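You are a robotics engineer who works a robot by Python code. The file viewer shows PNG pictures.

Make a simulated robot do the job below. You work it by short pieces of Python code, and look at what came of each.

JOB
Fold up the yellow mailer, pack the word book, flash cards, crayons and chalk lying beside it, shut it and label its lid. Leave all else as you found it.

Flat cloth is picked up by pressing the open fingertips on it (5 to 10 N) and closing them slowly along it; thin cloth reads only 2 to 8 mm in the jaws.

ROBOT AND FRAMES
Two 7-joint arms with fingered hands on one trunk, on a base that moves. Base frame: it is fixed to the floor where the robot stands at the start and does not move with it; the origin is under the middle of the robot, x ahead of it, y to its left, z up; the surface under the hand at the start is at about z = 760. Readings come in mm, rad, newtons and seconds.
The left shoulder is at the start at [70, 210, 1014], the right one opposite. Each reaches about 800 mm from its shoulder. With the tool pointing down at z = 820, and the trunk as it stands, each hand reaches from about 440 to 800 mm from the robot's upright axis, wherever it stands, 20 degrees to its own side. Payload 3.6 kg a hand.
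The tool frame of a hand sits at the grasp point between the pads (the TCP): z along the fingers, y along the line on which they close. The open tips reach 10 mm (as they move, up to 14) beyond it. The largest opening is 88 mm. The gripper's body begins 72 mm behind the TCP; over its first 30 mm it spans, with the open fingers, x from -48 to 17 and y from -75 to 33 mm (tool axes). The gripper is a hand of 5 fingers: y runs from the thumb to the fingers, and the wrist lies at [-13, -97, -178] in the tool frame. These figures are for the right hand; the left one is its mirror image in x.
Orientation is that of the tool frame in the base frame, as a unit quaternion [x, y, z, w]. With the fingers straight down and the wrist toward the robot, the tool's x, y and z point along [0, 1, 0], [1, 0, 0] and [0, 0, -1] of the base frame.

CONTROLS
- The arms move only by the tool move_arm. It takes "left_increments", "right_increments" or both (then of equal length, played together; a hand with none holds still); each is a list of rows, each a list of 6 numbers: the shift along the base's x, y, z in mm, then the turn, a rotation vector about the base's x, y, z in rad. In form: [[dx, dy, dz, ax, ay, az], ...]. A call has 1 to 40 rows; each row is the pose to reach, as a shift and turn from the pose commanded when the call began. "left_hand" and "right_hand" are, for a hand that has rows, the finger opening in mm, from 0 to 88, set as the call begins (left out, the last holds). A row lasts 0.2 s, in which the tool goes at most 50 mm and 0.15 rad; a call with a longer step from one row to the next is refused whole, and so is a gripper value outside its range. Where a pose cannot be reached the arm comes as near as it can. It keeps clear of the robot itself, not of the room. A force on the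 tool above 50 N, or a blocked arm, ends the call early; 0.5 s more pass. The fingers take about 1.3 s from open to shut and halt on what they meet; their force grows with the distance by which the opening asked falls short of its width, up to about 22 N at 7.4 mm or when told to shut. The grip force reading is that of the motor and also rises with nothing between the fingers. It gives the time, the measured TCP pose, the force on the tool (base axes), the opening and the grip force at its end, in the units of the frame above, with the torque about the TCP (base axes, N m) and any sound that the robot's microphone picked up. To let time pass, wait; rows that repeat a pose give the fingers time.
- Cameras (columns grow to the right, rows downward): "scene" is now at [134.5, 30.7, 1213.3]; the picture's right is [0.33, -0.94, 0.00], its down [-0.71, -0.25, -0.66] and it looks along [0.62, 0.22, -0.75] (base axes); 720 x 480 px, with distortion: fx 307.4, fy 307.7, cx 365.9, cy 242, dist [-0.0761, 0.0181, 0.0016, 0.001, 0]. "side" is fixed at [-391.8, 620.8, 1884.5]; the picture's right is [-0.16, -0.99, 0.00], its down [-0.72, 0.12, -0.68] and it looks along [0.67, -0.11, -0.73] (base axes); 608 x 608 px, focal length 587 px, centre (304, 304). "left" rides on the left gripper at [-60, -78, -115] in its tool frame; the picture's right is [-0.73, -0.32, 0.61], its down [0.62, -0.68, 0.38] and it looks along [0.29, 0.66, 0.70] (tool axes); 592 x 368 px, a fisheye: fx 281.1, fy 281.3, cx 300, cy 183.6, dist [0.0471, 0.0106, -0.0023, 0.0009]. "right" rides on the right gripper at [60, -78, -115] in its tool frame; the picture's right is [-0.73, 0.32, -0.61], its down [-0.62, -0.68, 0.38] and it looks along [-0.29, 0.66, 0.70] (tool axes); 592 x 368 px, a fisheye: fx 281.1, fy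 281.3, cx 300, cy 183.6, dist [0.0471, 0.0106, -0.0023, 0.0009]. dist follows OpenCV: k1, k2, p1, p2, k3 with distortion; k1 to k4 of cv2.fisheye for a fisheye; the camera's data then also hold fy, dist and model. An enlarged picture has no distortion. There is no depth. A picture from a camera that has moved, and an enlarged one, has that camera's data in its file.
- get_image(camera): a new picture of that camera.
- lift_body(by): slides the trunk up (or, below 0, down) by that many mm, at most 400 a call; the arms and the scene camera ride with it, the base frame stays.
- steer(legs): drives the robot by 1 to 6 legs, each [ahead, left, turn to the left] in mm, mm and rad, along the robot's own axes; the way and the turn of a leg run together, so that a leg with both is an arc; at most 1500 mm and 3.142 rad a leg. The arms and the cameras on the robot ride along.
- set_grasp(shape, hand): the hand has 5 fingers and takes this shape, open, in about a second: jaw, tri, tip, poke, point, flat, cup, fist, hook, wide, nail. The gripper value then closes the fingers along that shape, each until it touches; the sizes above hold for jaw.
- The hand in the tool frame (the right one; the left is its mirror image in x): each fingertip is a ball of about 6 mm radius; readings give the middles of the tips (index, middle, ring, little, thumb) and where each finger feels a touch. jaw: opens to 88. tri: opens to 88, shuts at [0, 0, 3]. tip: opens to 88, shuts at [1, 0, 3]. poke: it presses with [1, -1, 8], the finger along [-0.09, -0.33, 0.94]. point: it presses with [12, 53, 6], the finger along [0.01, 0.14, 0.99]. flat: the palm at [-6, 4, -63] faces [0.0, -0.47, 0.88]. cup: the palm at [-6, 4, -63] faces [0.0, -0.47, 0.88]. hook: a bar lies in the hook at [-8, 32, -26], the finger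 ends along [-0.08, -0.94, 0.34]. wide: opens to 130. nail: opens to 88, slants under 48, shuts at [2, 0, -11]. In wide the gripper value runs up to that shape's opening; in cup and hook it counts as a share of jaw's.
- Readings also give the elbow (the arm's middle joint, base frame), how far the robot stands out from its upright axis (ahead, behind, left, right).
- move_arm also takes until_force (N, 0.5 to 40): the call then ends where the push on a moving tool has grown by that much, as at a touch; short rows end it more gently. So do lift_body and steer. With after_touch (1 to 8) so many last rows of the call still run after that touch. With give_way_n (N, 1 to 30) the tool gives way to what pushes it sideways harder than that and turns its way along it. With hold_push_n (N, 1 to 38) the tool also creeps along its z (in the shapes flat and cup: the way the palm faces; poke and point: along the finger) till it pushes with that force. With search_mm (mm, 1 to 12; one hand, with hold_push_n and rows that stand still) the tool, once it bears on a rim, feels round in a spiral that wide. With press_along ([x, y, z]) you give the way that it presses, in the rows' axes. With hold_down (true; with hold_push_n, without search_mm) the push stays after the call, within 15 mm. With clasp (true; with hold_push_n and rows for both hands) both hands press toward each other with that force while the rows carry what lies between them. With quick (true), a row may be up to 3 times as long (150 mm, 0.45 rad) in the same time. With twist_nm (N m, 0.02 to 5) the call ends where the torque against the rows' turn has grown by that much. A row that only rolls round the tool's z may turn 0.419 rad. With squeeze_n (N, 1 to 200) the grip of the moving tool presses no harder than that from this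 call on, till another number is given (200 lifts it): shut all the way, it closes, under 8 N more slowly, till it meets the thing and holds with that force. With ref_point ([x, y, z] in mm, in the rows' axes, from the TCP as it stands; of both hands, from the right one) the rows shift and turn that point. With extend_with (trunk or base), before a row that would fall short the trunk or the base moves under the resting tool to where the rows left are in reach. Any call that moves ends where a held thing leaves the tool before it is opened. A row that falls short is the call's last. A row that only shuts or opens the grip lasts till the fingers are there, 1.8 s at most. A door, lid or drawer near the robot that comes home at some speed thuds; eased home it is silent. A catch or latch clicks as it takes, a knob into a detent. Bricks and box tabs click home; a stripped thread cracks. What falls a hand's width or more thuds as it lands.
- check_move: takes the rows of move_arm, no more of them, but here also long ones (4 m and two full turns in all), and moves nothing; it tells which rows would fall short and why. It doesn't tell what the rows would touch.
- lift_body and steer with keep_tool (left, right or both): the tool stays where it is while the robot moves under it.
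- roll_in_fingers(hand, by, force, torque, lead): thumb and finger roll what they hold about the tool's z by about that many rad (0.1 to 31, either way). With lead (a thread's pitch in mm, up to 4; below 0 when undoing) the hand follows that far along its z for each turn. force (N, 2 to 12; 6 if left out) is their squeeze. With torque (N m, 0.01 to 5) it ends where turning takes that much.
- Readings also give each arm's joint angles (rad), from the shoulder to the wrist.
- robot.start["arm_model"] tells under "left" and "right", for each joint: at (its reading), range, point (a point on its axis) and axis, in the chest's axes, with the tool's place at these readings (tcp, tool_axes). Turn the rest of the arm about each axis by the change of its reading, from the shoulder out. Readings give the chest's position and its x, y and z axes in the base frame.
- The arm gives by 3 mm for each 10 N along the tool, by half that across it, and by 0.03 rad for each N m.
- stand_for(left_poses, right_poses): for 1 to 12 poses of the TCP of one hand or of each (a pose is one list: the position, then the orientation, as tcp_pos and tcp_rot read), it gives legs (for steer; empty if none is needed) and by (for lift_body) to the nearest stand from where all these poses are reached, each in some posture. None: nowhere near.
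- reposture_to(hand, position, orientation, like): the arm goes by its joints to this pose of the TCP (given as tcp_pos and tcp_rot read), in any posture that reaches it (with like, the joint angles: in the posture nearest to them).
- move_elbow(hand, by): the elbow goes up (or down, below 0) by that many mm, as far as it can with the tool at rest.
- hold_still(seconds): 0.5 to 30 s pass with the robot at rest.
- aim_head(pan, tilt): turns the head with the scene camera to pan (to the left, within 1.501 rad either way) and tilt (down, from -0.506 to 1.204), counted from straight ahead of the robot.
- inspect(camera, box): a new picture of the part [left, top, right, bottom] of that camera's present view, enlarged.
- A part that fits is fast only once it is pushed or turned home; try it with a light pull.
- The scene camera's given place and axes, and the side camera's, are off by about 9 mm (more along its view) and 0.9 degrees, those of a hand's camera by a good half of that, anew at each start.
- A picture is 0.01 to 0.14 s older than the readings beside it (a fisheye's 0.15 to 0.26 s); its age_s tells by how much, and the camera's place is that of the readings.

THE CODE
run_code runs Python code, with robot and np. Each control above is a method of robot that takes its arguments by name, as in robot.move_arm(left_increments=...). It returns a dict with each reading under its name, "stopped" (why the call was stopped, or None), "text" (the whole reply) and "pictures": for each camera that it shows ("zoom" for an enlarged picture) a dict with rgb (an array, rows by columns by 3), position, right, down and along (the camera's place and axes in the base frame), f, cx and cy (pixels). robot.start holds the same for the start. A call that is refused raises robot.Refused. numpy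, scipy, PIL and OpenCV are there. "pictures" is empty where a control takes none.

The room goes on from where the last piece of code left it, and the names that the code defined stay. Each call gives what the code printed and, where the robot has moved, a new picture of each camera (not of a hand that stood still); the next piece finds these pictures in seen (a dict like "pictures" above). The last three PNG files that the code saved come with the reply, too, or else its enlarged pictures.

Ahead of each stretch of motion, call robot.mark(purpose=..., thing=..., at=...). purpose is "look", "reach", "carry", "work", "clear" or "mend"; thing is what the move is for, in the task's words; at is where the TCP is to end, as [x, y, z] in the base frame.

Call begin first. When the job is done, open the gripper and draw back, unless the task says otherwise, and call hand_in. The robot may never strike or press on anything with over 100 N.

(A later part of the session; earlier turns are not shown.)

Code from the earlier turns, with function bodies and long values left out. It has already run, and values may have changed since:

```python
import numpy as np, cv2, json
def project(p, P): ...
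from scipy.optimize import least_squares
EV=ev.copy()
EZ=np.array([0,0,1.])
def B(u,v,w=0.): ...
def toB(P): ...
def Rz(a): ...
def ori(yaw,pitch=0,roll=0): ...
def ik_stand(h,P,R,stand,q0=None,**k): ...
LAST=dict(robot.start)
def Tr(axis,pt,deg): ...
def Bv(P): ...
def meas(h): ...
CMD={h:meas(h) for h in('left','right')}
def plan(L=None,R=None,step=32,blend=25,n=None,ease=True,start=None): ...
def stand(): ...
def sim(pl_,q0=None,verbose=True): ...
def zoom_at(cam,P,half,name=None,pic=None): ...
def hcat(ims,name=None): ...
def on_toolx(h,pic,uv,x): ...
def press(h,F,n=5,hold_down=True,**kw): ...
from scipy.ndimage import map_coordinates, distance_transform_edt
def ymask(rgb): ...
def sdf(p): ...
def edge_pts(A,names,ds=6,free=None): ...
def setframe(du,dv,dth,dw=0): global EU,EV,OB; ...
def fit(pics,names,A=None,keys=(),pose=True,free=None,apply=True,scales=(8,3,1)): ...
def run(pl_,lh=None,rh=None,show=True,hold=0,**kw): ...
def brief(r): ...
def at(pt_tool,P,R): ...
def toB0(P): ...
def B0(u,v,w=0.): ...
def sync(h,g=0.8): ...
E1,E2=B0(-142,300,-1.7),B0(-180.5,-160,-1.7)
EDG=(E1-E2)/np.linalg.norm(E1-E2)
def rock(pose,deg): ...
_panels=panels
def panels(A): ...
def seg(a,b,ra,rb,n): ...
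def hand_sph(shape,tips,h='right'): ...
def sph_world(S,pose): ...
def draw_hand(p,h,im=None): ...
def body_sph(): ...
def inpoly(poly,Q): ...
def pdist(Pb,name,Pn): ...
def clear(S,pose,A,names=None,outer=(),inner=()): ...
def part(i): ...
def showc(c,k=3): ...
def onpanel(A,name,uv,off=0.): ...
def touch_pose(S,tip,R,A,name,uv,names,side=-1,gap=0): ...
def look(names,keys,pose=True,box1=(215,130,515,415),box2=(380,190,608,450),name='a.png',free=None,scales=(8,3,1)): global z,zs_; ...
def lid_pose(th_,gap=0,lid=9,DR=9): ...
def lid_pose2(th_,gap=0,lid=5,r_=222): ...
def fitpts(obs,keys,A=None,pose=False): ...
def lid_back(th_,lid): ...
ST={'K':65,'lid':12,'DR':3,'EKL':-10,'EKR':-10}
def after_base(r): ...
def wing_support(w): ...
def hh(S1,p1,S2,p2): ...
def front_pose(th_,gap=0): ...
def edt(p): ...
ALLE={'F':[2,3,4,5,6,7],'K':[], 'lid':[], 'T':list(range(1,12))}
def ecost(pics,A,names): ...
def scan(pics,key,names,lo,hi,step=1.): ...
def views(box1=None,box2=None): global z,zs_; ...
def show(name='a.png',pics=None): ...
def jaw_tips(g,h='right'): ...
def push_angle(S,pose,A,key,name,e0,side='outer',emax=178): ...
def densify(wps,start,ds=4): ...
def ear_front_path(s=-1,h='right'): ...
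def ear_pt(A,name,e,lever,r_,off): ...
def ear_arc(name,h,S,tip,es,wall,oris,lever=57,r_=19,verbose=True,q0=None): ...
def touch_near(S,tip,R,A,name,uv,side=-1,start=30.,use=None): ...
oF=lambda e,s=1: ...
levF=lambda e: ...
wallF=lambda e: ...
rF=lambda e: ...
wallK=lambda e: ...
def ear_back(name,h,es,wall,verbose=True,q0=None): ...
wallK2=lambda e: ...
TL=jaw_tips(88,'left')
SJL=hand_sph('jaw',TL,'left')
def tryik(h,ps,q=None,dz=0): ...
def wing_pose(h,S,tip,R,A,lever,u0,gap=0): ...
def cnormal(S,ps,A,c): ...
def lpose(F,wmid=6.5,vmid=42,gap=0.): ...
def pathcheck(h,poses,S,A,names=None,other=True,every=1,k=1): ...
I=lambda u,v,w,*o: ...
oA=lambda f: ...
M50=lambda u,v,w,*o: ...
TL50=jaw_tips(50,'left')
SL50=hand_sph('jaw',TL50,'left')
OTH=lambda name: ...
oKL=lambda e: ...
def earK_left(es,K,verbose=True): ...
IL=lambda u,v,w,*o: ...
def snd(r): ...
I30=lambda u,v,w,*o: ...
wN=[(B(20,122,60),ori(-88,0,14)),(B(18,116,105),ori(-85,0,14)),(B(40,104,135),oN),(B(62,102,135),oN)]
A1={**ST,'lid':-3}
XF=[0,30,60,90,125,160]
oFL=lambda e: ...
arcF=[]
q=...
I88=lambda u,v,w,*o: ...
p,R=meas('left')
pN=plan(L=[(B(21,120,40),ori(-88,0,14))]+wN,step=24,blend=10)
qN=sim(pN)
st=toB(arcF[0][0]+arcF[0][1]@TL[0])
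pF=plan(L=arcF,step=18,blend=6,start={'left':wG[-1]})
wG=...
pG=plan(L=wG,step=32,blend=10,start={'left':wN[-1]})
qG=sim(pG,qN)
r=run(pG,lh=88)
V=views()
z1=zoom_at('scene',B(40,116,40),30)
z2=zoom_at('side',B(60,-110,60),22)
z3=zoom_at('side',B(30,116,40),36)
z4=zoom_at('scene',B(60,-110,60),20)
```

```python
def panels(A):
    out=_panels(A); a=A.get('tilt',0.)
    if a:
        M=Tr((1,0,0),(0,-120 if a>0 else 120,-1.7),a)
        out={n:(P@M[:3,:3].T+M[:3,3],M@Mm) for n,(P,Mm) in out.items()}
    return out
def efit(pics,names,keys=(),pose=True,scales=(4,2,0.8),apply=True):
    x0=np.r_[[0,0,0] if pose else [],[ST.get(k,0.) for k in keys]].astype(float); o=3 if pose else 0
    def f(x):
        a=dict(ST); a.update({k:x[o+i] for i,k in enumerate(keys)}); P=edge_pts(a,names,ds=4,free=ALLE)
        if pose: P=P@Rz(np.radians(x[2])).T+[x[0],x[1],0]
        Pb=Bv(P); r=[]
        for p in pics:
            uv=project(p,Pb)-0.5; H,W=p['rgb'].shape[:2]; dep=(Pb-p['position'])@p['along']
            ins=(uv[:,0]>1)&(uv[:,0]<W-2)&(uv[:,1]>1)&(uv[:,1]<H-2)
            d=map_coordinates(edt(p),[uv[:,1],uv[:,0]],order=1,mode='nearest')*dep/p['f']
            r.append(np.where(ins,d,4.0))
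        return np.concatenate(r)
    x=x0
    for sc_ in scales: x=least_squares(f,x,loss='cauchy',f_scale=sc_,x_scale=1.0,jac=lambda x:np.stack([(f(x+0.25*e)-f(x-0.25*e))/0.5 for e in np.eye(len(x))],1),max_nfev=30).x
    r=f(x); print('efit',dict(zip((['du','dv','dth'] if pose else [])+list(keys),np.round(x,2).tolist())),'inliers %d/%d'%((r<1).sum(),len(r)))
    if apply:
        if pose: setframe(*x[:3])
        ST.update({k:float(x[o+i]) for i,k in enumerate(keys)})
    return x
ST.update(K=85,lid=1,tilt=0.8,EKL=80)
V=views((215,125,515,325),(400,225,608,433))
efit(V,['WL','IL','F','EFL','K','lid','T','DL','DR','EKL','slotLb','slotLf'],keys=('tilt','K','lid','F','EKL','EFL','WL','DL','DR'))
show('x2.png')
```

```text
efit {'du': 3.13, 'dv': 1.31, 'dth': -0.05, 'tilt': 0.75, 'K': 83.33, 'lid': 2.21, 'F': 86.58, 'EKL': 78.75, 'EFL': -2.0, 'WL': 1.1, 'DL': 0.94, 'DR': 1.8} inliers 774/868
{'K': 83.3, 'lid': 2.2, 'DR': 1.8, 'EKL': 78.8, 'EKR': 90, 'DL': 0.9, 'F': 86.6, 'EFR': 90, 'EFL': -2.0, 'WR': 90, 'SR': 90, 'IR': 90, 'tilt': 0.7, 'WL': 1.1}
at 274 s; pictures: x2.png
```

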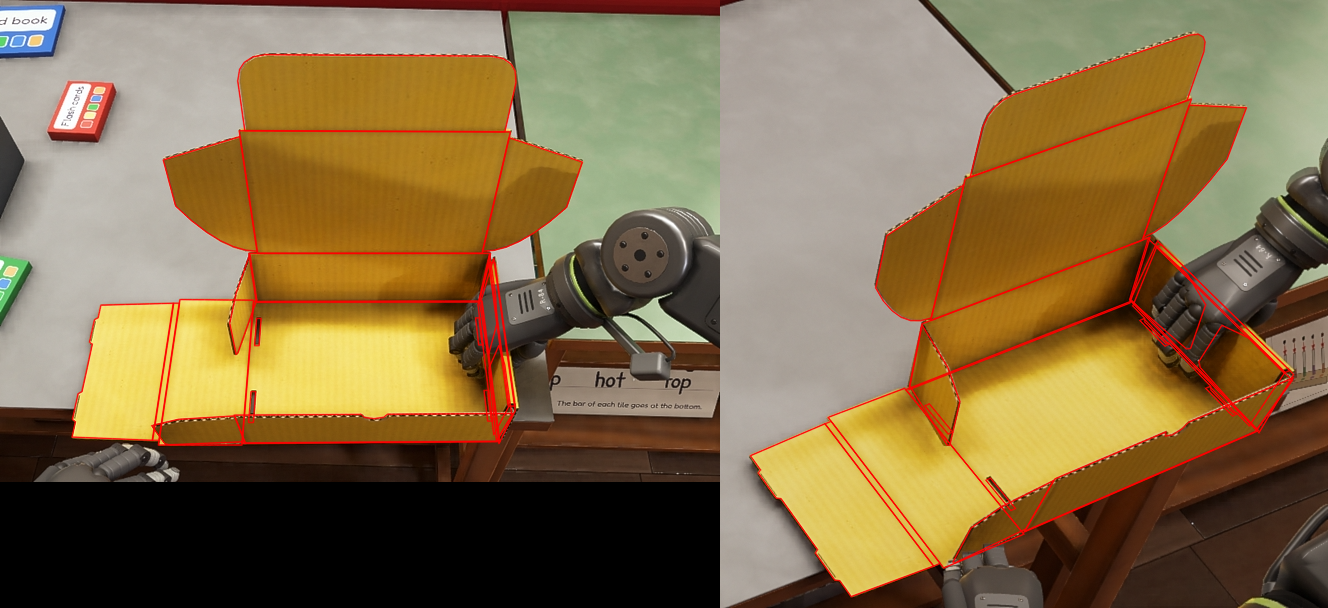

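```python
arcF=[]; q=np.array(LAST['left_joint angles'])
for e in(-2,15,35,55,75,95,115,135,150,162):
    A={**ST,'EFL':e,'F':np.interp(e,[0,20,110,160],[87,89,87,85])}; R=ori(*oFL(e))
    ps,c=touch_near(SJL,TL[0],R,A,'EFL',(-76.5-np.interp(e,[0,160],[36,33]),115.7+np.interp(e,[0,90,160],[52,54,52])),start=22.)
    arcF.append(ps); q,txt=tryik('left',ps,q)
    print(e,toB(ps[0]+R@TL[0]),showc(c,1),'|',showc(clear(SJL,ps,A,OTH('EFL')),2),txt)
pF=plan(L=arcF,step=13,blend=5); sim(pF)
robot.mark(purpose='work',thing='front-left ear of the mailer',at=arcF[-1][0].tolist())
r=run(pF,lh=88); print(snd(r))
V=views(); ST['EFL']=160; scan(V,'EFL',['EFL'],120,178); show('x3.png')
```

```text
-2 [-101.4  166.4   37.7] EFL-ring6 -2 @(-110,187) | WL-ring6 25 @(-78,191); SL-ring6 27 @(-74,194) e0/0.00 m0.28 [-0.0, 1.3, -1.0, 2.2, -0.5, -0.4, 1.5]
15 [-77.3 169.3  38.7] EFL-middle5 0 @(-121,183) | WL-middle6 25 @(-69,181); SL-ring6 25 @(-62,194) e0/0.00 m0.33 [0.1, 1.3, -1.0, 2.2, -0.4, -0.3, 1.4]
35 [-53.7 163.1  38.8] EFL-middle5 0 @(-120,185) | WL-middle6 25 @(-46,175); SL-ring6 25 @(-39,194) e0/0.00 m0.36 [0.2, 1.2, -1.1, 2.2, -0.2, -0.4, 1.3]
55 [-38.  151.4  39. ] EFL-index6 0 @(-111,169) | WL-middle6 25 @(-30,164); SL-ring6 30 @(-24,194) e0/0.00 m0.36 [0.2, 1.2, -1.1, 2.2, -0.1, -0.5, 1.3]
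75 [-27.8 135.8  39.1] EFL-index6 0 @(-111,169) | WL-middle6 26 @(-21,149); EKL-middle6 29 @(98,187) e0/0.00 m0.34 [0.3, 1.1, -1.1, 2.2, -0.0, -0.6, 1.2]
95 [-23.9 117.4  39.1] EFL-index6 0 @(-111,170) | EKL-ring6 19 @(101,187); WL-middle6 27 @(-17,131) e0/0.00 m0.32 [0.3, 1.0, -1.1, 2.2, 0.0, -0.8, 1.1]
115 [-27.2  99.   38.8] EFL-index6 0 @(-110,169) | F-palm1 16 @(-152,116); EKL-ring6 20 @(101,187) e0/0.00 m0.30 [0.3, 0.9, -1.1, 2.2, 0.1, -0.9, 1.1]
135 [-35.7  83.9  38.3] EFL-index2 0 @(-147,159) | F-palm0 11 @(-152,104); floor-middle6 28 @(-30,97) e0/0.00 m0.28 [0.3, 0.8, -1.2, 2.2, 0.0, -1.1, 1.1]
150 [-43.6  75.4  37.7] EFL-index2 0 @(-147,160) | F-palm0 8 @(-152,93); floor-middle6 27 @(-38,89) e0/0.00 m0.26 [0.3, 0.8, -1.1, 2.2, -0.0, -1.1, 1.1]
162 [-51.4  69.7  37. ] EFL-index2 0 @(-147,161) | F-palm0 6 @(-152,86); floor-middle6 27 @(-46,83) e0/0.00 m0.22 [0.2, 0.7, -1.1, 2.3, -0.1, -1.2, 1.0]
sim left rows 18 bad [] min margin 0.21 at 17 q [0.33, 0.78, -1.22, 2.26, -0.06, -1.2, 1.12] elbow [-287.5  419.6  218.3]
t=277.9 stop=None
 left B[-95.4  91.8  31.6] F[2.4 1.1 0.4] gap 86.9 gf 0.0 q[0.42, 0.82, -1.33, 2.26, -0.07, -1.19, 1.22]
 right B[  -7.1 -121.1    9.1] F[ 0.9  0.  33.2] gap 13.6 gf 7.0 q[0.62, 0.74, -1.02, 1.59, 1.47, -1.03, -1.08]
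 {'left_touch': [[-9.7, 27.3, -37.8], None, None, None, None], 'right_still pressing with': 32, 'right_touch': [[7.7, 14.9, 7.6], [-5.6, 16.1, 9.2], None, None, [0.4, 1.8, 1.9]]}
   left off target [ 1.1  2.4 -3. ] rot 0.018
[]
EFL 177.0 cost 2.01 (median 2.46)
{'K': 83.3, 'lid': 2.2, 'DR': 1.8, 'EKL': 78.8, 'EKR': 90, 'DL': 0.9, 'F': 86.6, 'EFR': 90, 'EFL': 177.0, 'WR': 90, 'SR': 90, 'IR': 90, 'tilt': 0.7, 'WL': 1.1}
at 278 s; pictures: scene, left, side, x3.png
```

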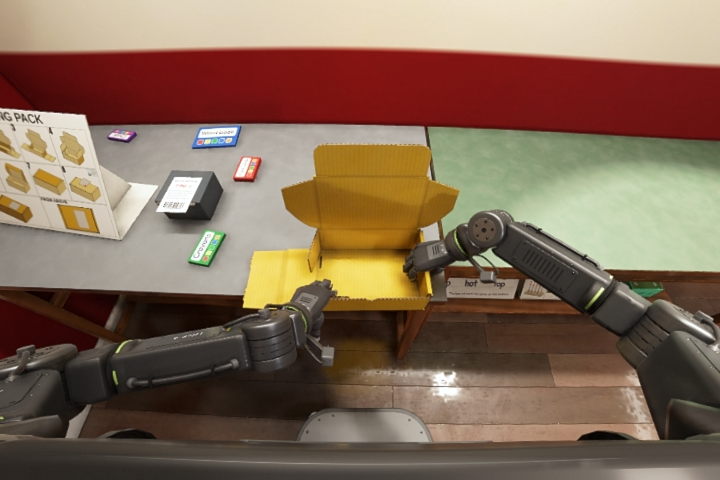

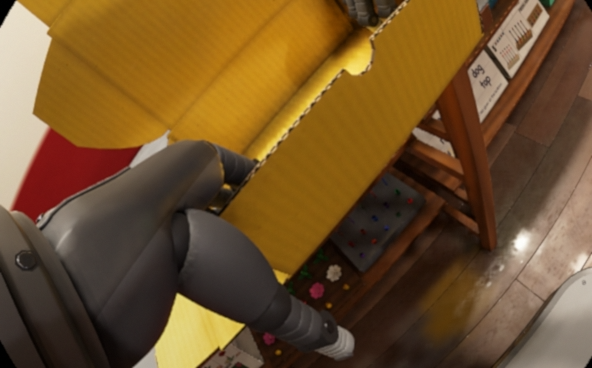

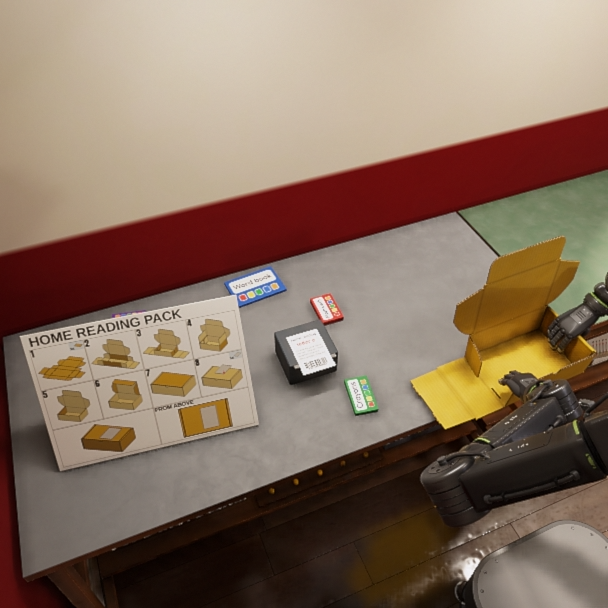

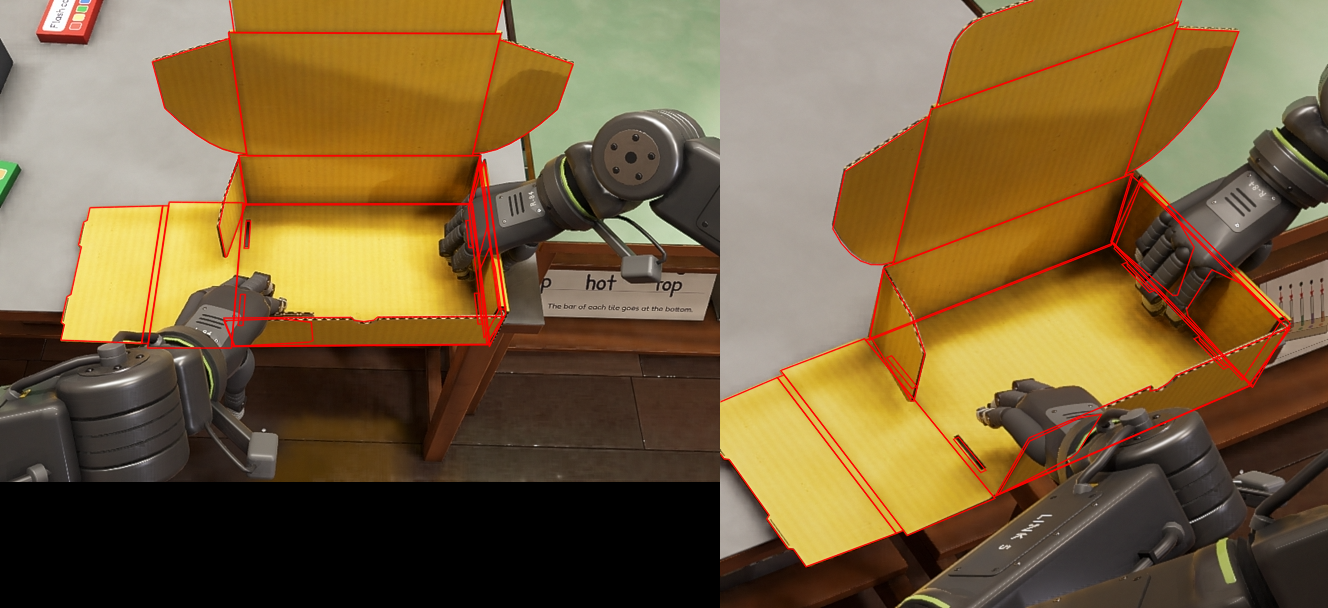

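```python
ST['EFL']=88
e1=toB(E1); ed=toB(E1+EDG)-e1
edge_u=lambda v:e1[0]+(v-e1[1])*ed[0]/ed[1]
print('edge',edge_u(118),edge_u(270))
def table_clear(S,ps):
    P=toB(sph_world(S,ps)); du=edge_u(P[:,1])-P[:,0]; dw=P[:,2]+1.7
    d=np.where((du>0)&(dw>0),np.hypot(du,dw),np.maximum(du,dw))-S[:,3]; i=d.argmin(); return '%.0f %s'%(d[i],part(i))
XA=[0,20,45,70,90]
oAL=lambda f:(np.interp(f,XA,[2,-8,-28,-45,-60]),np.interp(f,XA,[4,6,8,12,18]),np.interp(f,XA,[-46,-42,-34,-24,-14]))
arcA=[]; q=np.array([-0.2,0.9,-0.2,1.5,1.5,-0.7,0.])
for f in (0,6,12,20,32,45,58):
    fl=np.interp(f,[0,15],[0,4]); A={**ST,'WL':f+1,'SL':fl,'IL':fl}
    ps,c=wing_pose('left',SL50,TL50[0],ori(*oAL(f)),A,np.interp(f,[0,45,90],[60,56,54]),np.interp(f,[0,8,32,90],[-58,-58,-24,-14]))
    arcA.append(ps); q,txt=tryik('left',ps,q)
    print(f,'idx',toB(ps[0]+ps[1]@TL50[0]),showc(c,1),'| table',table_clear(SL50,ps),txt)
s0=toB(arcA[0][0]+arcA[0][1]@TL50[0])
wO=[arcF[7],arcF[5],arcF[4],I88(-50,185,45,-26,12,-14),I88(-70,262,36,-12,8,-32),IL(-64,298,8,*oAL(0)),IL(s0[0]-2,298,s0[2],*oAL(0))]
pO=plan(L=wO,step=24,blend=8); qO=sim(pO)
for i,ps in enumerate(pO['left']): print(i,toB(ps[0]),showc(clear(SL50,ps,ST,['WL','IL','SL','EKL','F']),1),table_clear(SL50,ps))
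```

```text
edge -44.8348780751383 -40.09491742820067
0 idx [-58.  260.7 -18.8] IL-index3 0 @(-51,276) | table -1 middle3 e0/0.00 m0.65 [-0.5, 0.6, 0.0, 1.8, 1.6, -0.5, -0.3]
6 idx [-58.  261.5   4.7] IL-index3 0 @(-50,276) | table 3 ring4 e0/0.00 m0.63 [-0.5, 0.6, 0.1, 1.8, 1.6, -0.6, -0.2]
12 idx [-52.3 258.6  26.7] IL-index4 0 @(-44,276) | table 9 ring6 e0/0.00 m0.62 [-0.5, 0.6, 0.1, 1.9, 1.5, -0.7, -0.1]
20 idx [-41.  251.8  49.2] IL-index4 0 @(-32,276) | table 28 ring6 e0/0.00 m0.58 [-0.5, 0.7, 0.1, 1.9, 1.5, -0.7, -0.1]
32 idx [-24.  237.1  76.5] IL-index4 0 @(-14,273) | table 57 ring6 e0/0.00 m0.57 [-0.3, 0.8, 0.0, 1.9, 1.5, -0.8, -0.1]
45 idx [-21.8 216.  100.9] IL-index4 0 @(-11,273) | table 83 ring6 e0/0.00 m0.54 [-0.2, 1.0, -0.1, 2.0, 1.6, -0.8, -0.1]
58 idx [-19.5 189.9 120.3] IL-index4 0 @(-9,273) | table 105 ring6 e0/0.00 m0.50 [-0.0, 1.0, -0.3, 2.0, 1.6, -0.8, -0.2]
sim left rows 19 bad [] min margin 0.26 at 0 q [-0.35, 1.13, -0.51, 1.69, 0.01, 0.25, 1.74] elbow [-400.4  495.1  293.8]
0 [-90.1  95.5  34.8] F-palm0 6 @(-152,93) 32 middle6
1 [-80.3 106.3  34.8] F-palm0 10 @(-152,105) 30 middle6
2 [-72.6 125.4  33.5] F-palm0 16 @(-152,116) 30 middle6
3 [-67.8 147.   31.7] WL-thumb0 20 @(-78,159) 29 middle6
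4 [-73.6 168.6  31.1] WL-thumb0 22 @(-78,181) 29 middle6
5 [-83.1 189.1  33.5] SL-ring6 23 @(-45,198) 31 ring6
6 [-92.1 208.8  35.5] IL-ring6 24 @(-54,218) 34 ring6
7 [-97.4 222.1  34.5] IL-ring6 21 @(-60,233) 34 ring6
8 [-102.3  234.8   33.2] IL-ring6 17 @(-65,247) 34 ring6
9 [-107.2  247.6   31.9] IL-ring6 14 @(-71,261) 36 ring6
10 [-112.2  260.4   30.6] IL-ring6 11 @(-70,273) 39 ring6
11 [-116.5  272.7   29. ] IL-middle6 16 @(-70,273) 42 ring5
12 [-112.3  279.8   23.7] IL-middle6 12 @(-70,273) 35 ring5
13 [-106.9  286.2   17.9] IL-index6 11 @(-70,273) 27 ring5
14 [-101.5  292.5   12. ] IL-index6 11 @(-70,273) 21 ring5
15 [-96.5 298.4   6.6] IL-index6 16 @(-66,273) 14 ring4
16 [-93.4 300.6  -3.9] IL-index6 18 @(-54,276) 7 middle4
17 [-91.6 300.6 -15.4] IL-index6 23 @(-54,276) 3 middle3
18 [-90.6 300.6 -22.2] IL-index5 28 @(-54,276) 2 middle3
at 278 s; pictures: none, as the robot has not moved
```

```python
XA=[0,20,45,60,75,90]
oAL=lambda f:(np.interp(f,XA,[-14,-16,-20,-28,-44,-60]),np.interp(f,XA,[46,42,32,24,18,18]),np.interp(f,XA,[0,-4,-10,-16,-18,-14]))
def wingF(f,u0,lever,fl=4):
    A={**ST,'WL':f+1,'SL':fl,'IL':fl}
    ps,c=wing_pose('left',SL50,TL50[0],ori(*oAL(f)),A,lever,u0); return ps,c,A
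arcA=[]; q=np.array([-0.3,1.1,-0.5,1.8,0.0,0.2,1.0])
for f,u0,lv in ((0,-56,44),(8,-56,44),(18,-56,46),(32,-56,48),(45,-54,52),(58,-46,55),(70,-34,56)):
    ps,c,A=wingF(f,u0,lv,np.interp(f,[0,15],[0,4])); arcA.append(ps); q,txt=tryik('left',ps,q)
    print(f,'idx',toB(ps[0]+ps[1]@TL50[0]),showc(c,1),'| table',table_clear(SL50,ps),showc(clear(SL50,ps,A,['F','EFL','DL']),1),txt)
s0=toB(arcA[0][0]+arcA[0][1]@TL50[0])
wO=[arcF[7],arcF[5],arcF[4],I88(-52,180,40,-22,18,-6),IL(-100,228,26,-16,32,0),IL(-98,s0[1],-14,-14,42,0),IL(-78,s0[1],s0[2]-7,*oAL(0)),IL(s0[0],s0[1],s0[2]-4,*oAL(0))]
pO=plan(L=wO,step=22,blend=8); qO=sim(pO)
q=np.array(LAST['left_joint angles'])
for i,ps in enumerate(pO['left']):
    q=ik_stand('left',*ps,stand(),q,it=25,null=0.05)[0]
    print(i,toB(ps[0]),showc(clear(SL50,ps,ST,['WL','IL','SL','EKL','F']),1),table_clear(SL50,ps),np.round(q,1).tolist())
pA=plan(L=arcA,step=16,blend=6,start={'left':wO[-1]})
for i,ps in enumerate(pA['left']):
    q=ik_stand('left',*ps,stand(),q,it=25,null=0.05)[0]
    if i%3==0: print(i,np.round(q,1).tolist())
```

```text
0 idx [-56.  245.2 -37.2] IL-middle2 0 @(-69,263) | table 5 ring6 EFL-index4 125 @(-80,132) e0/0.00 m0.62 [-0.5, 0.3, -0.0, 1.6, -0.2, 0.5, 0.4]
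8 idx [-56.  250.8 -10.4] IL-middle2 0 @(-68,271) | table 4 ring6 EFL-index5 128 @(-80,138) e0/0.00 m0.57 [-0.6, 0.4, -0.0, 1.7, -0.1, 0.3, 0.5]
18 idx [-56.  251.6  21.5] IL-index2 0 @(-71,268) | table 19 middle6 EFL-index6 128 @(-93,142) e0/0.00 m0.51 [-0.6, 0.5, -0.0, 1.9, -0.1, 0.2, 0.5]
32 idx [-56.  239.9  59.6] IL-index2 0 @(-70,273) | table 54 middle6 EFL-index6 117 @(-131,144) e0/0.00 m0.44 [-0.7, 0.6, -0.0, 2.1, -0.0, 0.0, 0.6]
45 idx [-54.  217.6  94.9] IL-index3 0 @(-54,276) | table 83 thumb0 EFL-index6 97 @(-148,146) e0/0.00 m0.27 [-0.7, 0.8, -0.1, 2.2, 0.0, -0.2, 0.8]
58 idx [-46.  190.3 119.6] IL-index4 0 @(-43,275) | table 103 thumb0 EFL-index6 80 @(-147,153) e0/0.00 m0.22 [-0.5, 1.1, -0.2, 2.3, 0.2, -0.3, 0.9]
70 idx [-34.  161.6 133.5] IL-index5 0 @(-30,266) | table 113 thumb0 EFL-index6 67 @(-146,162) e0/0.00 m0.29 [0.3, 1.3, -0.9, 2.2, 0.9, -0.2, 0.5]
sim left rows 18 bad [] min margin 0.26 at 0 q [-0.04, 0.91, -1.16, 1.55, -1.74, -0.95, 2.57] elbow [-370.9  450.1  228.8]
0 [-90.4  95.2  34.8] F-palm0 6 @(-152,93) 32 middle6 [0.4, 0.8, -1.3, 2.3, -0.0, -1.2, 1.2]
1 [-80.8 105.5  34.9] F-palm0 10 @(-152,105) 30 middle6 [0.4, 0.9, -1.3, 2.2, 0.0, -1.1, 1.2]
2 [-73.2 123.6  33.7] F-palm0 15 @(-152,116) 30 middle6 [0.4, 1.0, -1.3, 2.2, 0.0, -0.9, 1.2]
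3 [-67.7 143.6  32. ] WL-thumb0 20 @(-78,156) 29 middle6 [0.4, 1.0, -1.2, 2.2, 0.0, -0.7, 1.2]
4 [-72.  163.8  29.9] WL-thumb0 20 @(-78,176) 28 middle6 [0.3, 1.1, -1.2, 2.2, -0.1, -0.6, 1.2]
5 [-82.8 181.9  28.1] WL-middle6 21 @(-51,179) 29 middle6 [0.2, 1.2, -1.1, 2.2, -0.3, -0.6, 1.4]
6 [-93.6 199.4  26.3] SL-middle6 20 @(-62,198) 32 ring6 [0.1, 1.2, -1.0, 2.2, -0.5, -0.6, 1.5]
7 [-101.4  210.    23. ] IL-middle6 19 @(-70,209) 36 ring6 [-0.1, 1.2, -1.0, 2.2, -0.7, -0.6, 1.7]
8 [-108.7  219.6   19.5] IL-middle6 17 @(-73,219) 41 ring6 [-0.2, 1.2, -0.9, 2.2, -0.9, -0.6, 1.8]
9 [-116.1  229.1   16. ] IL-middle6 19 @(-72,229) 47 ring6 [-0.3, 1.2, -0.9, 2.2, -1.1, -0.7, 1.9]
10 [-123.2  238.6   12.1] IL-middle6 22 @(-72,239) 53 ring6 [-0.3, 1.2, -0.9, 2.1, -1.3, -0.7, 2.0]
11 [-123.2  245.5   -2.8] IL-ring6 16 @(-71,260) 49 ring6 [-0.3, 1.1, -0.9, 2.0, -1.4, -0.8, 2.2]
12 [-121.5  251.7  -20.4] IL-middle5 15 @(-71,253) 46 ring6 [-0.3, 1.1, -0.9, 1.9, -1.6, -0.8, 2.3]
13 [-116.6  255.9  -38.1] IL-middle4 15 @(-71,258) 43 ring6 [-0.3, 1.0, -1.0, 1.8, -1.7, -0.9, 2.5]
14 [-105.3  255.7  -54.9] IL-middle3 13 @(-71,260) 32 ring6 [-0.2, 0.9, -1.0, 1.6, -1.8, -0.9, 2.5]
15 [-94.4 255.6 -63.4] IL-middle2 13 @(-71,262) 22 ring6 [-0.1, 0.9, -1.1, 1.6, -1.8, -1.0, 2.6]
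16 [-83.4 255.6 -62.3] IL-middle2 6 @(-71,262) 11 ring6 [-0.1, 0.9, -1.1, 1.6, -1.8, -1.0, 2.6]
17 [-77.  255.6 -61.4] IL-middle1 4 @(-71,265) 5 ring6 [-0.0, 0.9, -1.2, 1.5, -1.7, -1.0, 2.6]
0 [-0.0, 0.9, -1.2, 1.6, -1.7, -1.0, 2.6]
3 [-0.0, 1.1, -1.1, 1.8, -1.6, -0.9, 2.5]
6 [-0.1, 1.2, -1.1, 2.0, -1.5, -0.8, 2.4]
9 [-0.1, 1.3, -1.0, 2.2, -1.2, -0.7, 2.3]
12 [-0.0, 1.4, -0.9, 2.3, -0.9, -0.5, 2.1]
15 [0.1, 1.4, -0.9, 2.3, -0.5, -0.3, 1.8]
18 [0.5, 1.4, -1.2, 2.3, 0.1, -0.2, 1.3]
21 [0.8, 1.4, -1.5, 2.2, 0.4, -0.2, 1.0]
at 278 s; pictures: none, as the robot has not moved
```

```python
A={**ST,'WL':1}
for o in [(2,4,-46),(10,4,-48),(16,2,-50),(10,10,-50),(20,0,-52),(0,12,-50),(25,-4,-52)]:
  for u0 in(-60,):
    ps,c=wing_pose('left',SL50,TL50[0],ori(*o),A,61,u0)
    print(o,toB(ps[0]+ps[1]@TL50[0]),showc(c,1),'| table',table_clear(SL50,ps),tryik('left',ps,np.array([-0.2,0.9,-0.2,1.5,1.8,-0.7,-0.3]))[1], toB(ik_stand('left',*ps,stand(),np.array([-0.2,0.9,-0.2,1.5,1.8,-0.7,-0.3]),it=100,null=0.05)[4][3]))
print(toB(np.array(LAST['left_elbow'])))
```

```text
(2, 4, -46) [-60.  261.6 -17.8] IL-index3 0 @(-53,276) | table 1 middle3 e0/0.00 m0.64 [-0.5, 0.7, -0.0, 1.8, 1.7, -0.5, -0.3] [-466.6  417.9  215.4]
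(10, 4, -48) [-60.  261.5 -13.4] IL-index4 0 @(-54,276) | table 6 middle4 e0/0.00 m0.59 [-0.6, 0.7, -0.1, 1.8, 1.7, -0.3, -0.1] [-472.4  429.1  228.3]
(16, 2, -50) [-60.  261.5 -12.2] IL-index4 0 @(-54,276) | table 8 middle4 e0/0.00 m0.61 [-0.5, 0.9, -0.3, 1.9, 1.6, -0.0, 0.1] [-455.4  454.7  249. ]
(10, 10, -50) [-60.  261.5 -12.4] IL-index4 0 @(-54,275) | table 8 middle4 e0/0.00 m0.56 [-0.6, 0.5, 0.1, 1.8, 1.7, -0.4, -0.3] [-502.3  371.1  197.1]
(20, 0, -52) [-60.  261.4 -11.2] IL-index4 0 @(-54,276) | table 9 middle4 e0/0.00 m0.66 [-0.4, 1.0, -0.5, 1.9, 1.7, 0.2, 0.2] [-425.9  478.5  271.2]
(0, 12, -50) [-60.  261.5 -13.4] IL-index4 0 @(-54,276) | table 4 middle4 e0/0.00 m0.63 [-0.5, 0.4, 0.2, 1.7, 1.7, -0.6, -0.5] [-490.   356.   182.8]
(25, -4, -52) [-60.  261.4 -10.7] IL-index4 0 @(-54,276) | table 10 middle4 e0/0.00 m0.63 [-0.3, 1.1, -0.7, 1.9, 1.9, 0.3, 0.1] [-395.1  494.4  291.8]
[-268.   424.3  233.5]
at 278 s; pictures: none, as the robot has not moved
```

```python
XA=[0,14,28,40,55,72,90]
oAL=lambda f:(np.interp(f,XA,[-10,-10,-10,-16,-32,-48,-62]),np.interp(f,XA,[44,34,14,0,2,10,18]),np.interp(f,XA,[0,-3,-8,-16,-22,-21,-13]))
arcA=[]
for f,u0,lv in ((0,-59,50),(7,-58,54),(14,-56,57),(21,-54,58),(28,-50,58),(40,-40,58),(55,-26,56),(70,-16,55)):
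    ps,c,A=wingF(f,u0,lv,np.interp(f,[0,15],[0,4])); arcA.append(ps)
    print(f,'idx',toB(ps[0]+ps[1]@TL50[0]),showc(c,1),'| table',table_clear(SL50,ps),showc(clear(SL50,ps,A,['F','EFL','DL']),1))
s0=toB(arcA[0][0]+arcA[0][1]@TL50[0])
wO=[arcF[7],arcF[5],arcF[4],I88(-52,180,40,-20,16,-4),IL(-100,228,26,-12,30,0),IL(-98,s0[1],-10,-10,40,0),IL(-78,s0[1],s0[2]-5,*oAL(0)),IL(s0[0],s0[1],s0[2]-3,*oAL(0))]
pO=plan(L=wO,step=22,blend=8); pA=plan(L=arcA,step=16,blend=6,start={'left':wO[-1]})
def simq(h,poses,null,q=None,every=3):
    q=np.array(LAST[h+'_joint angles']) if q is None else q; out=[]
    for ps in poses:
        q,ep,er,mg,pts=ik_stand(h,*ps,stand(),q,it=25,null=null); out.append(q)
    out=np.array(out); print('null',null,'min|q6| %.2f'%np.abs(out[:,5]).min(),'q4max %.2f'%out[:,3].max(),'q5 %.1f..%.1f q7 %.1f..%.1f'%(out[:,4].min(),out[:,4].max(),out[:,6].min(),out[:,6].max()),'end',np.round(q,1).tolist()); return out
for nl in(0,0.01,0.05): o_=simq('left',pO['left']+pA['left'],nl)
print(np.round(robot.start['arm_model']['left']['range'],2).tolist())
```

```text
0 idx [-59.  251.2 -37.6] IL-middle2 0 @(-71,268) | table 10 middle6 F-index3 130 @(-76,116)
7 idx [-58.  260.5 -12.9] IL-index2 0 @(-71,265) | table 8 middle5 EFL-index5 138 @(-80,137)
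14 idx [-56.  264.7  11. ] IL-index2 0 @(-69,273) | table 12 middle6 EFL-index6 141 @(-82,142)
21 idx [-54.  259.6  36.5] IL-index2 0 @(-61,273) | table 32 middle6 EFL-index6 136 @(-107,145)
28 idx [-50.  252.5  55.9] IL-index3 0 @(-47,276) | table 50 middle6 EFL-index6 129 @(-127,150)
40 idx [-40.  231.7  88.3] IL-index3 0 @(-28,276) | table 79 ring6 EFL-index6 109 @(-147,160)
55 idx [-26.  199.3 115.4] IL-index4 0 @(-15,273) | table 103 ring6 EFL-index6 86 @(-146,162)
70 idx [-16.  163.7 132.1] IL-index4 0 @(-7,273) | table 118 thumb0 DL-little4 67 @(217,173)
null 0 min|q6| 0.49 q4max 2.26 q5 -1.7..1.7 q7 -0.2..2.5 end [0.7, 1.3, -1.1, 2.0, 1.7, -0.6, -0.2]
null 0.01 min|q6| 0.50 q4max 2.26 q5 -1.7..1.7 q7 -0.2..2.5 end [0.7, 1.2, -1.1, 2.0, 1.7, -0.6, -0.2]
null 0.05 min|q6| 0.51 q4max 2.26 q5 -1.7..1.6 q7 -0.2..2.5 end [0.6, 1.2, -1.0, 2.0, 1.6, -0.6, -0.2]
[[-1.15, 2.97], [-0.4, 2.57], [-2.57, 2.57], [0.03, 2.51], [-2.86, 2.86], [-1.41, 1.41], [-3.0, 3.0]]
at 278 s; pictures: none, as the robot has not moved
```

```python
p1=plan(L=wO[:4],step=24,blend=8)
robot.mark(purpose='clear',thing='front-left ear of the mailer',at=wO[3][0].tolist())
r=run(p1,lh=88)
p2=plan(L=wO[4:],step=24,blend=8)
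for i,ps in enumerate(p2['left']): print(i,showc(clear(SL50,ps,ST,['WL','IL','SL','EFL','F']),1),table_clear(SL50,ps),end=' | ')
robot.mark(purpose='reach',thing='left side wall of the mailer (its overhanging edge, from below)',at=wO[-1][0].tolist())
r=run(p2,lh=50)
V=views(); scan(V,'EFL',['EFL'],60,120); scan(V,'WL',['WL','IL'],-5,15); show('x4.png')
```

```text
t=279.8 stop=None
 left B[-96.5 201.3  25.7] F[-0.4  0.  -0.7] gap 87.7 gf 0.1 q[0.12, 1.2, -1.12, 2.24, -0.44, -0.67, 1.52]
 right B[  -7.1 -121.     9.1] F[ 0.3  0.  33. ] gap 13.6 gf 7.1 q[0.62, 0.74, -1.02, 1.59, 1.47, -1.03, -1.08]
 {'right_still pressing with': 32, 'right_touch': [[8.0, 15.6, 7.7], [-5.8, 16.2, 9.4], None, None, [-0.2, 0.9, 2.3]]}
   left off target [-1.2  1.1 -2.4] rot 0.018
0 IL-middle6 20 @(-67,205) 36 ring6 | 1 IL-middle6 19 @(-73,214) 39 ring6 | 2 IL-middle6 18 @(-73,224) 45 ring6 | 3 IL-middle6 21 @(-72,234) 51 middle6 | 4 IL-middle6 22 @(-72,243) 54 middle6 | 5 IL-ring6 17 @(-71,266) 50 ring6 | 6 IL-middle5 16 @(-71,261) 48 middle5 | 7 IL-middle4 13 @(-71,264) 41 middle5 | 8 IL-middle3 13 @(-71,265) 31 middle6 | 9 IL-middle2 7 @(-71,267) 17 middle6 | 10 IL-middle2 3 @(-71,267) 10 middle6 | t=282.4 stop=None
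 left B[-82.6 260.3 -63.5] F[-1.   0.3  0.1] gap 50.1 gf 0.2 q[-0.1, 0.92, -1.1, 1.6, -1.66, -0.96, 2.51]
 right B[  -7.2 -121.     9. ] F[ 1.  -0.4 32.2] gap 13.6 gf 7.0 q[0.62, 0.74, -1.02, 1.59, 1.47, -1.03, -1.08]
 {'right_still pressing with': 32, 'right_touch': [[7.4, 14.5, 7.6], [-5.9, 16.5, 9.1], None, None, [0.2, 1.1, 1.8]]}
   left off target [-1.3 -0.  -3.5] rot 0.017
EFL 87.0 cost 0.86 (median 2.47)
WL 2.0 cost 0.86 (median 2.33)
{'K': 83.3, 'lid': 2.2, 'DR': 1.8, 'EKL': 78.8, 'EKR': 90, 'DL': 0.9, 'F': 86.6, 'EFR': 90, 'EFL': 87.0, 'WR': 90, 'SR': 90, 'IR': 90, 'tilt': 0.7, 'WL': 2.0}
at 282 s; pictures: scene, left, side, x4.png
```

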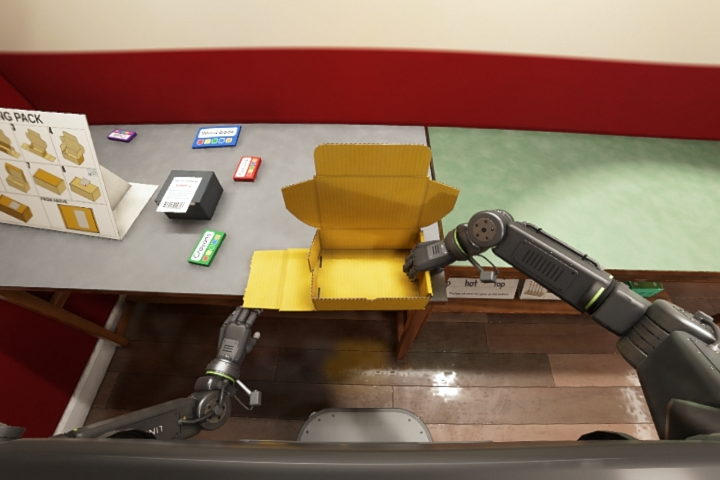

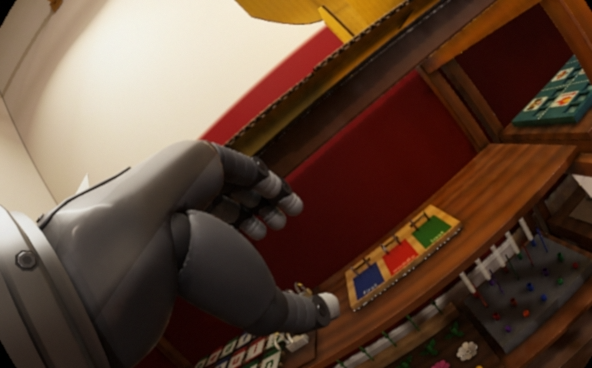

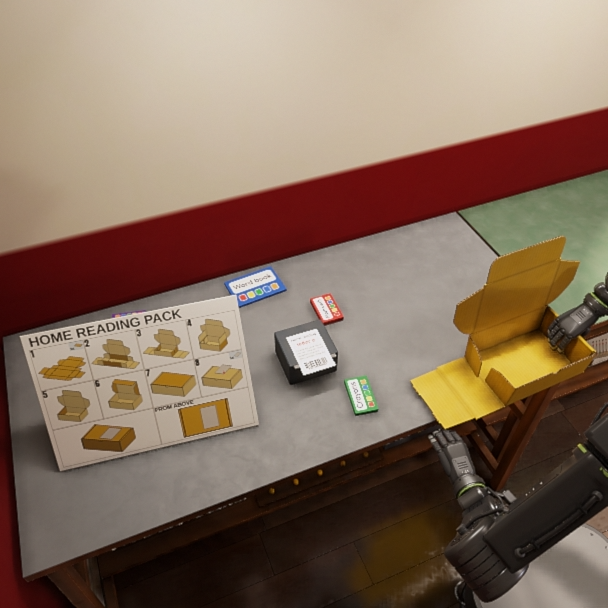

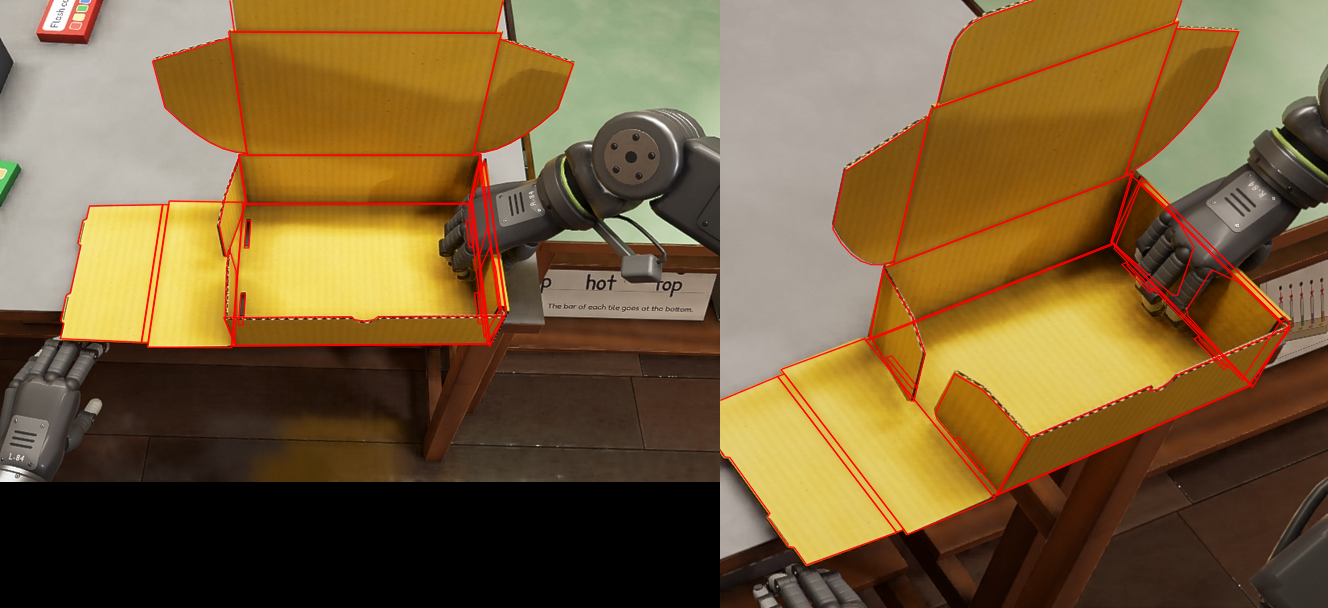

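```python
pA=plan(L=arcA[:5],step=16,blend=6)
robot.mark(purpose='work',thing='left side wall of the mailer (raise it)',at=arcA[4][0].tolist())
r=run(pA,lh=50)
V=views(); ST.update(WL=28,SL=3,IL=3)
efit(V,['WL','IL','F','K','lid','DL','DR','EKL','EFL','slotLb','slotLf'],keys=('tilt','WL','SL','K','EKL'))
show('x5.png')
```

```text
t=285.5 stop=None
 left B[-80.3 264.   48.8] F[-2.1  2.5 -0.5] gap 49.8 gf 0.0 q[0.08, 1.38, -1.02, 2.26, -0.39, -0.64, 1.76]
 right B[  -7.1 -121.2    9. ] F[ 0.7 -0.8 31.8] gap 13.9 gf 6.8 q[0.61, 0.74, -1.02, 1.59, 1.48, -1.03, -1.09]
 {'left_touch': [[-12.8, 37.7, -27.5], None, None, None, None], 'right_still pressing with': 32, 'right_touch': [[7.9, 14.6, 7.8], [-5.9, 15.2, 7.8], None, None, [0.4, 1.5, 2.0]]}
   left off target [-1.4  2.1 -1.5] rot 0.019
efit {'du': 0.27, 'dv': 0.88, 'dth': -0.13, 'tilt': 1.99, 'WL': 20.28, 'SL': 14.37, 'K': 83.44, 'EKL': 79.31} inliers 645/720
{'K': 83.4, 'lid': 2.2, 'DR': 1.8, 'EKL': 79.3, 'EKR': 90, 'DL': 0.9, 'F': 86.6, 'EFR': 90, 'EFL': 87.0, 'WR': 90, 'SR': 90, 'IR': 90, 'tilt': 2.0, 'WL': 20.3, 'SL': 14.4, 'IL': 3}
at 285 s; pictures: scene, left, side, x5.png
```

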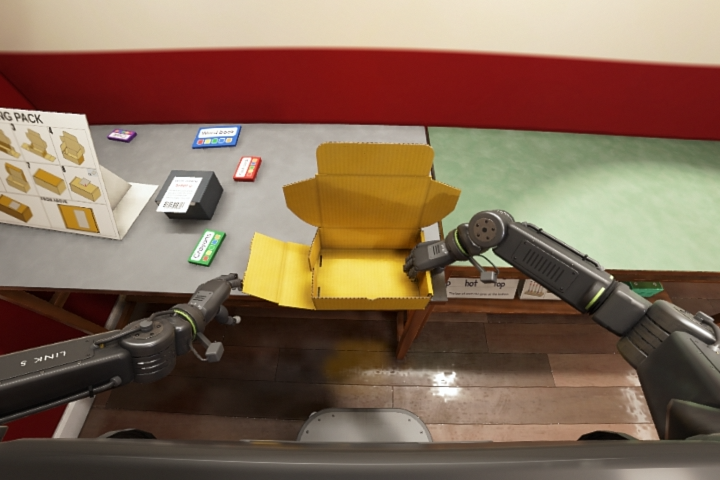

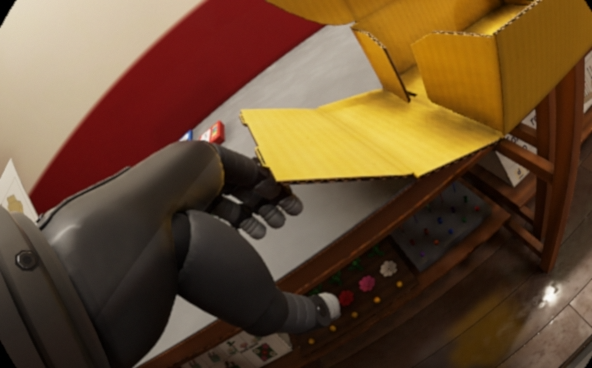

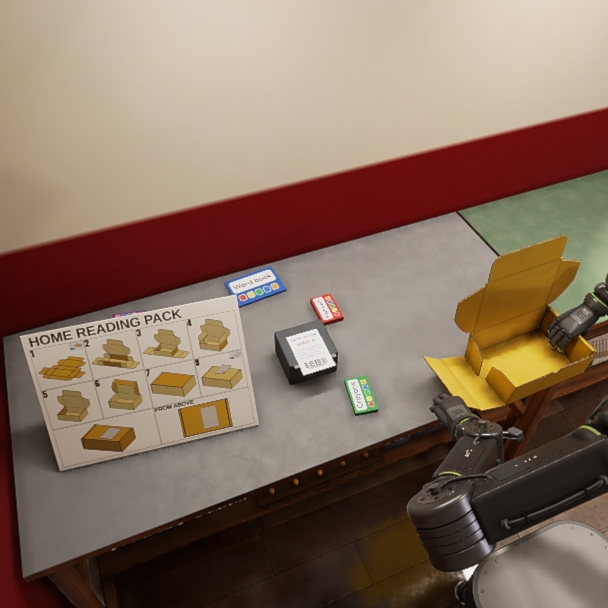

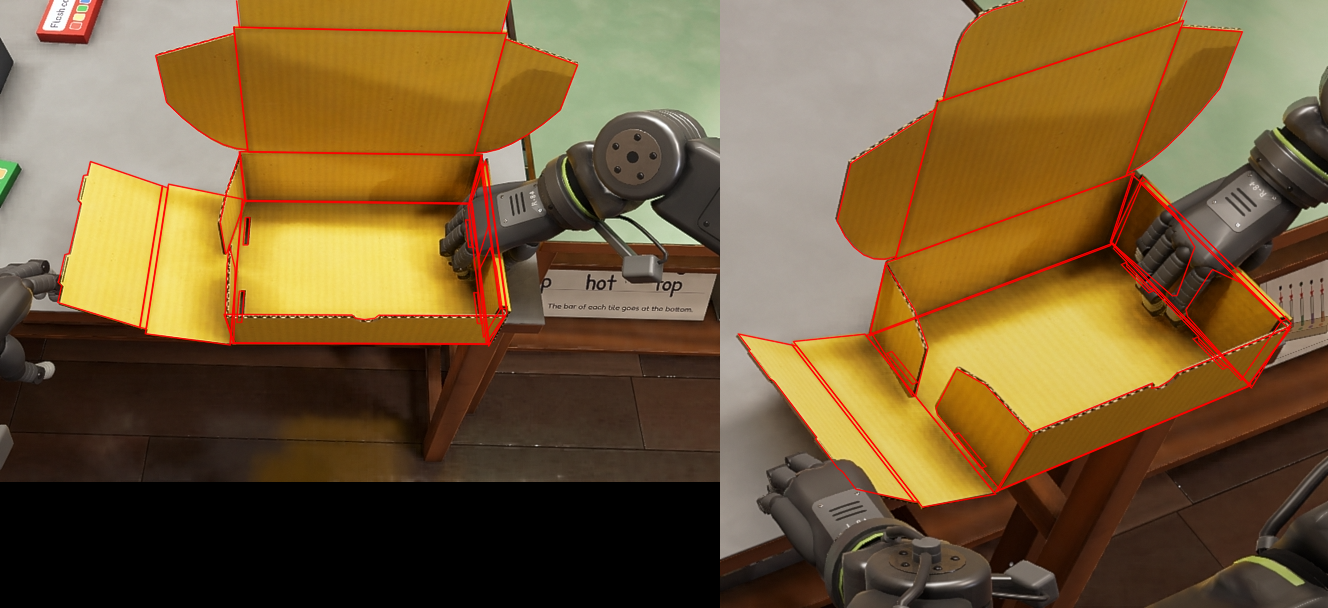

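```python
def wing_pose(h,S,tip,R,A,lever,u0,gap=0):
    n='R' if h=='right' else 'L'; s=-1 if h=='right' else 1
    return touch_pose(S,tip,R,A,'I'+n,(u0,s*(200+lever)),('I'+n,),side=-1,gap=gap)
seq=[(38,10,(-16,0,-16),-34,57,2),(53,9,(-32,2,-22),-22,56,2),(68,8,(-46,10,-22),-14,55,2),(80,8,(-55,15,-18),-10,54,2),(90,10,(-62,18,-13),-10,54,2),(91,28,(-72,22,-8),-4,54,2),(92,48,(-80,24,-4),4,54,1.5),(92,66,(-85,22,-1),4,54,0.7),(92,84,(-88,18,0),4,54,0),(91,100,(-90,12,0),4,52,0),(90,114,(-90,6,0),4,52,0)]
arcB=[]; SRh=hand_sph('jaw',LAST['right_fingertips'],'right')
for f,th,o,u0,lv,tl in seq:
    A={**ST,'WL':f,'SL':th*.4,'IL':th*.6,'tilt':tl}
    tip=TL[0]+(TL[1]-TL[0])*np.interp(th,[10,48],[0,1])
    ps,c=wing_pose('left',SJL,tip,ori(*o),A,lv,u0); arcB.append(ps)
    print(f,th,'tcp',toB(ps[0]),'idx',toB(ps[0]+ps[1]@TL[0]),showc(c,1),'|',showc(clear(SJL,ps,A,['DL','lid','EFL','F','WL']),2),hh(SJL,ps,SRh,meas('right')))
pB=plan(L=arcB,step=17,blend=8); sim(pB); o_=simq('left',pB['left'],0)
```

```text
38 10 tcp [-79.6 248.4  93.9] idx [-34.  229.7  93.4] IL-index4 0 @(-33,276) | WL-index6 58 @(-34,194); EFL-index6 108 @(-146,164) 305 index6/middle2
53 9 tcp [-61.1 227.5 119.3] idx [-22.  197.5 120.9] IL-index4 0 @(-19,273) | WL-index6 56 @(-22,194); EFL-index6 85 @(-146,162) 278 index6/middle1
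68 8 tcp [-46.2 200.8 128.6] idx [-14.  164.3 136.6] IL-index6 0 @(-14,255) | WL-middle6 52 @(-4,194); EFL-index6 70 @(-146,162) 250 index6/middle1
80 8 tcp [-36.3 176.5 130.5] idx [-10.  136.5 142.3] IL-index6 0 @(-10,254) | WL-middle6 50 @(1,194); DL-little6 59 @(211,169) 226 index6/middle1
90 10 tcp [-30.5 153.4 129.3] idx [-10.  110.8 143.3] IL-index6 0 @(-10,254) | WL-middle6 50 @(3,194); DL-little6 57 @(214,143) 203 index6/middle1
91 28 tcp [-22.1 135.1 123.2] idx [-10.4  90.3 140.3] IL-index6 0 @(-10,256) | WL-ring6 51 @(16,194); DL-little6 55 @(216,117) 183 index6/middle1
92 48 tcp [-14.2 118.1 108.7] idx [ -9.9  72.5 127.1] IL-middle6 0 @(4,254) | EFL-thumb0 40 @(-143,170); WL-thumb0 41 @(-24,194) 162 index6/middle1
92 66 tcp [ -9.4 110.8  93.3] idx [-10.   64.4 109.9] IL-middle6 0 @(4,254) | EFL-thumb0 31 @(-137,181); WL-thumb0 34 @(-14,188) 147 middle6/middle1
92 84 tcp [ -6.7 107.1  77.7] idx [-10.   59.8  91. ] IL-middle6 0 @(4,254) | EFL-thumb0 27 @(-134,187); WL-thumb0 30 @(-8,179) 136 middle6/middle1
91 100 tcp [ -5.  110.4  68.8] idx [-10.   62.   77.1] IL-middle6 0 @(4,252) | EFL-thumb0 32 @(-130,187); WL-thumb0 34 @(-5,176) 134 middle6/middle2
90 114 tcp [ -5.  113.9  61.9] idx [-10.   65.   65.1] IL-middle6 0 @(4,252) | WL-thumb2 36 @(-5,194); EFL-thumb1 36 @(-134,187) 135 middle5/middle2
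sim left rows 41 bad [] min margin 0.23 at 5 q [0.79, 0.8, -1.18, 1.7, 1.65, -0.93, -0.99] elbow [-204.4  423.3  282.4]
null 0 min|q6| 0.47 q4max 2.28 q5 -0.3..2.0 q7 -1.2..1.7 end [0.8, 0.8, -1.2, 1.7, 1.7, -0.9, -1.0]
at 285 s; pictures: none, as the robot has not moved
```

```python
pB=plan(L=arcB,step=18.5,blend=8); print(len(pB['left']))
robot.mark(purpose='work',thing='left side wall of the mailer (raise it and roll the inner wall over the ears)',at=arcB[-1][0].tolist())
r=run(pB,lh=88); print(snd(r))
V=views(); ST.update(WL=88,SL=45,IL=70,tilt=0,EKL=90,EFL=90)
efit(V,['F','K','lid','DL','DR','WR','SR'],keys=('tilt','K','F','lid'))
show('x6.png')
```

```text
38
t=293.6 stop=None
 left B[ -5.2 116.3  60.3] F[ 0.2 -3.4  2.2] gap 87.3 gf 0.0 q[0.79, 0.82, -1.19, 1.7, 1.66, -0.92, -0.98]
 right B[  -4.7 -122.1    9.4] F[ 1.   3.8 32.2] gap 13.9 gf 7.4 q[0.62, 0.73, -1.03, 1.59, 1.46, -1.03, -1.08]
 {'left_touch': [[-5.8, 46.4, 6.4], [9.7, 49.0, 7.2], None, None, None], 'right_still pressing with': 32, 'right_touch': [[7.9, 14.2, 7.0], [-5.7, 15.7, 8.2], None, None, [0.2, 0.3, 2.3]]}
   left off target [-0.2  2.4 -1.7] rot 0.016
[]
efit {'du': 1.44, 'dv': -0.53, 'dth': 0.26, 'tilt': 0.44, 'K': 85.48, 'F': 85.26, 'lid': -0.26} inliers 325/396
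{'K': 85.5, 'lid': -0.3, 'DR': 1.8, 'EKL': 90, 'EKR': 90, 'DL': 0.9, 'F': 85.3, 'EFR': 90, 'EFL': 90, 'WR': 90, 'SR': 90, 'IR': 90, 'tilt': 0.4, 'WL': 88, 'SL': 45, 'IL': 70}
at 294 s; pictures: scene, left, side, x6.png
```

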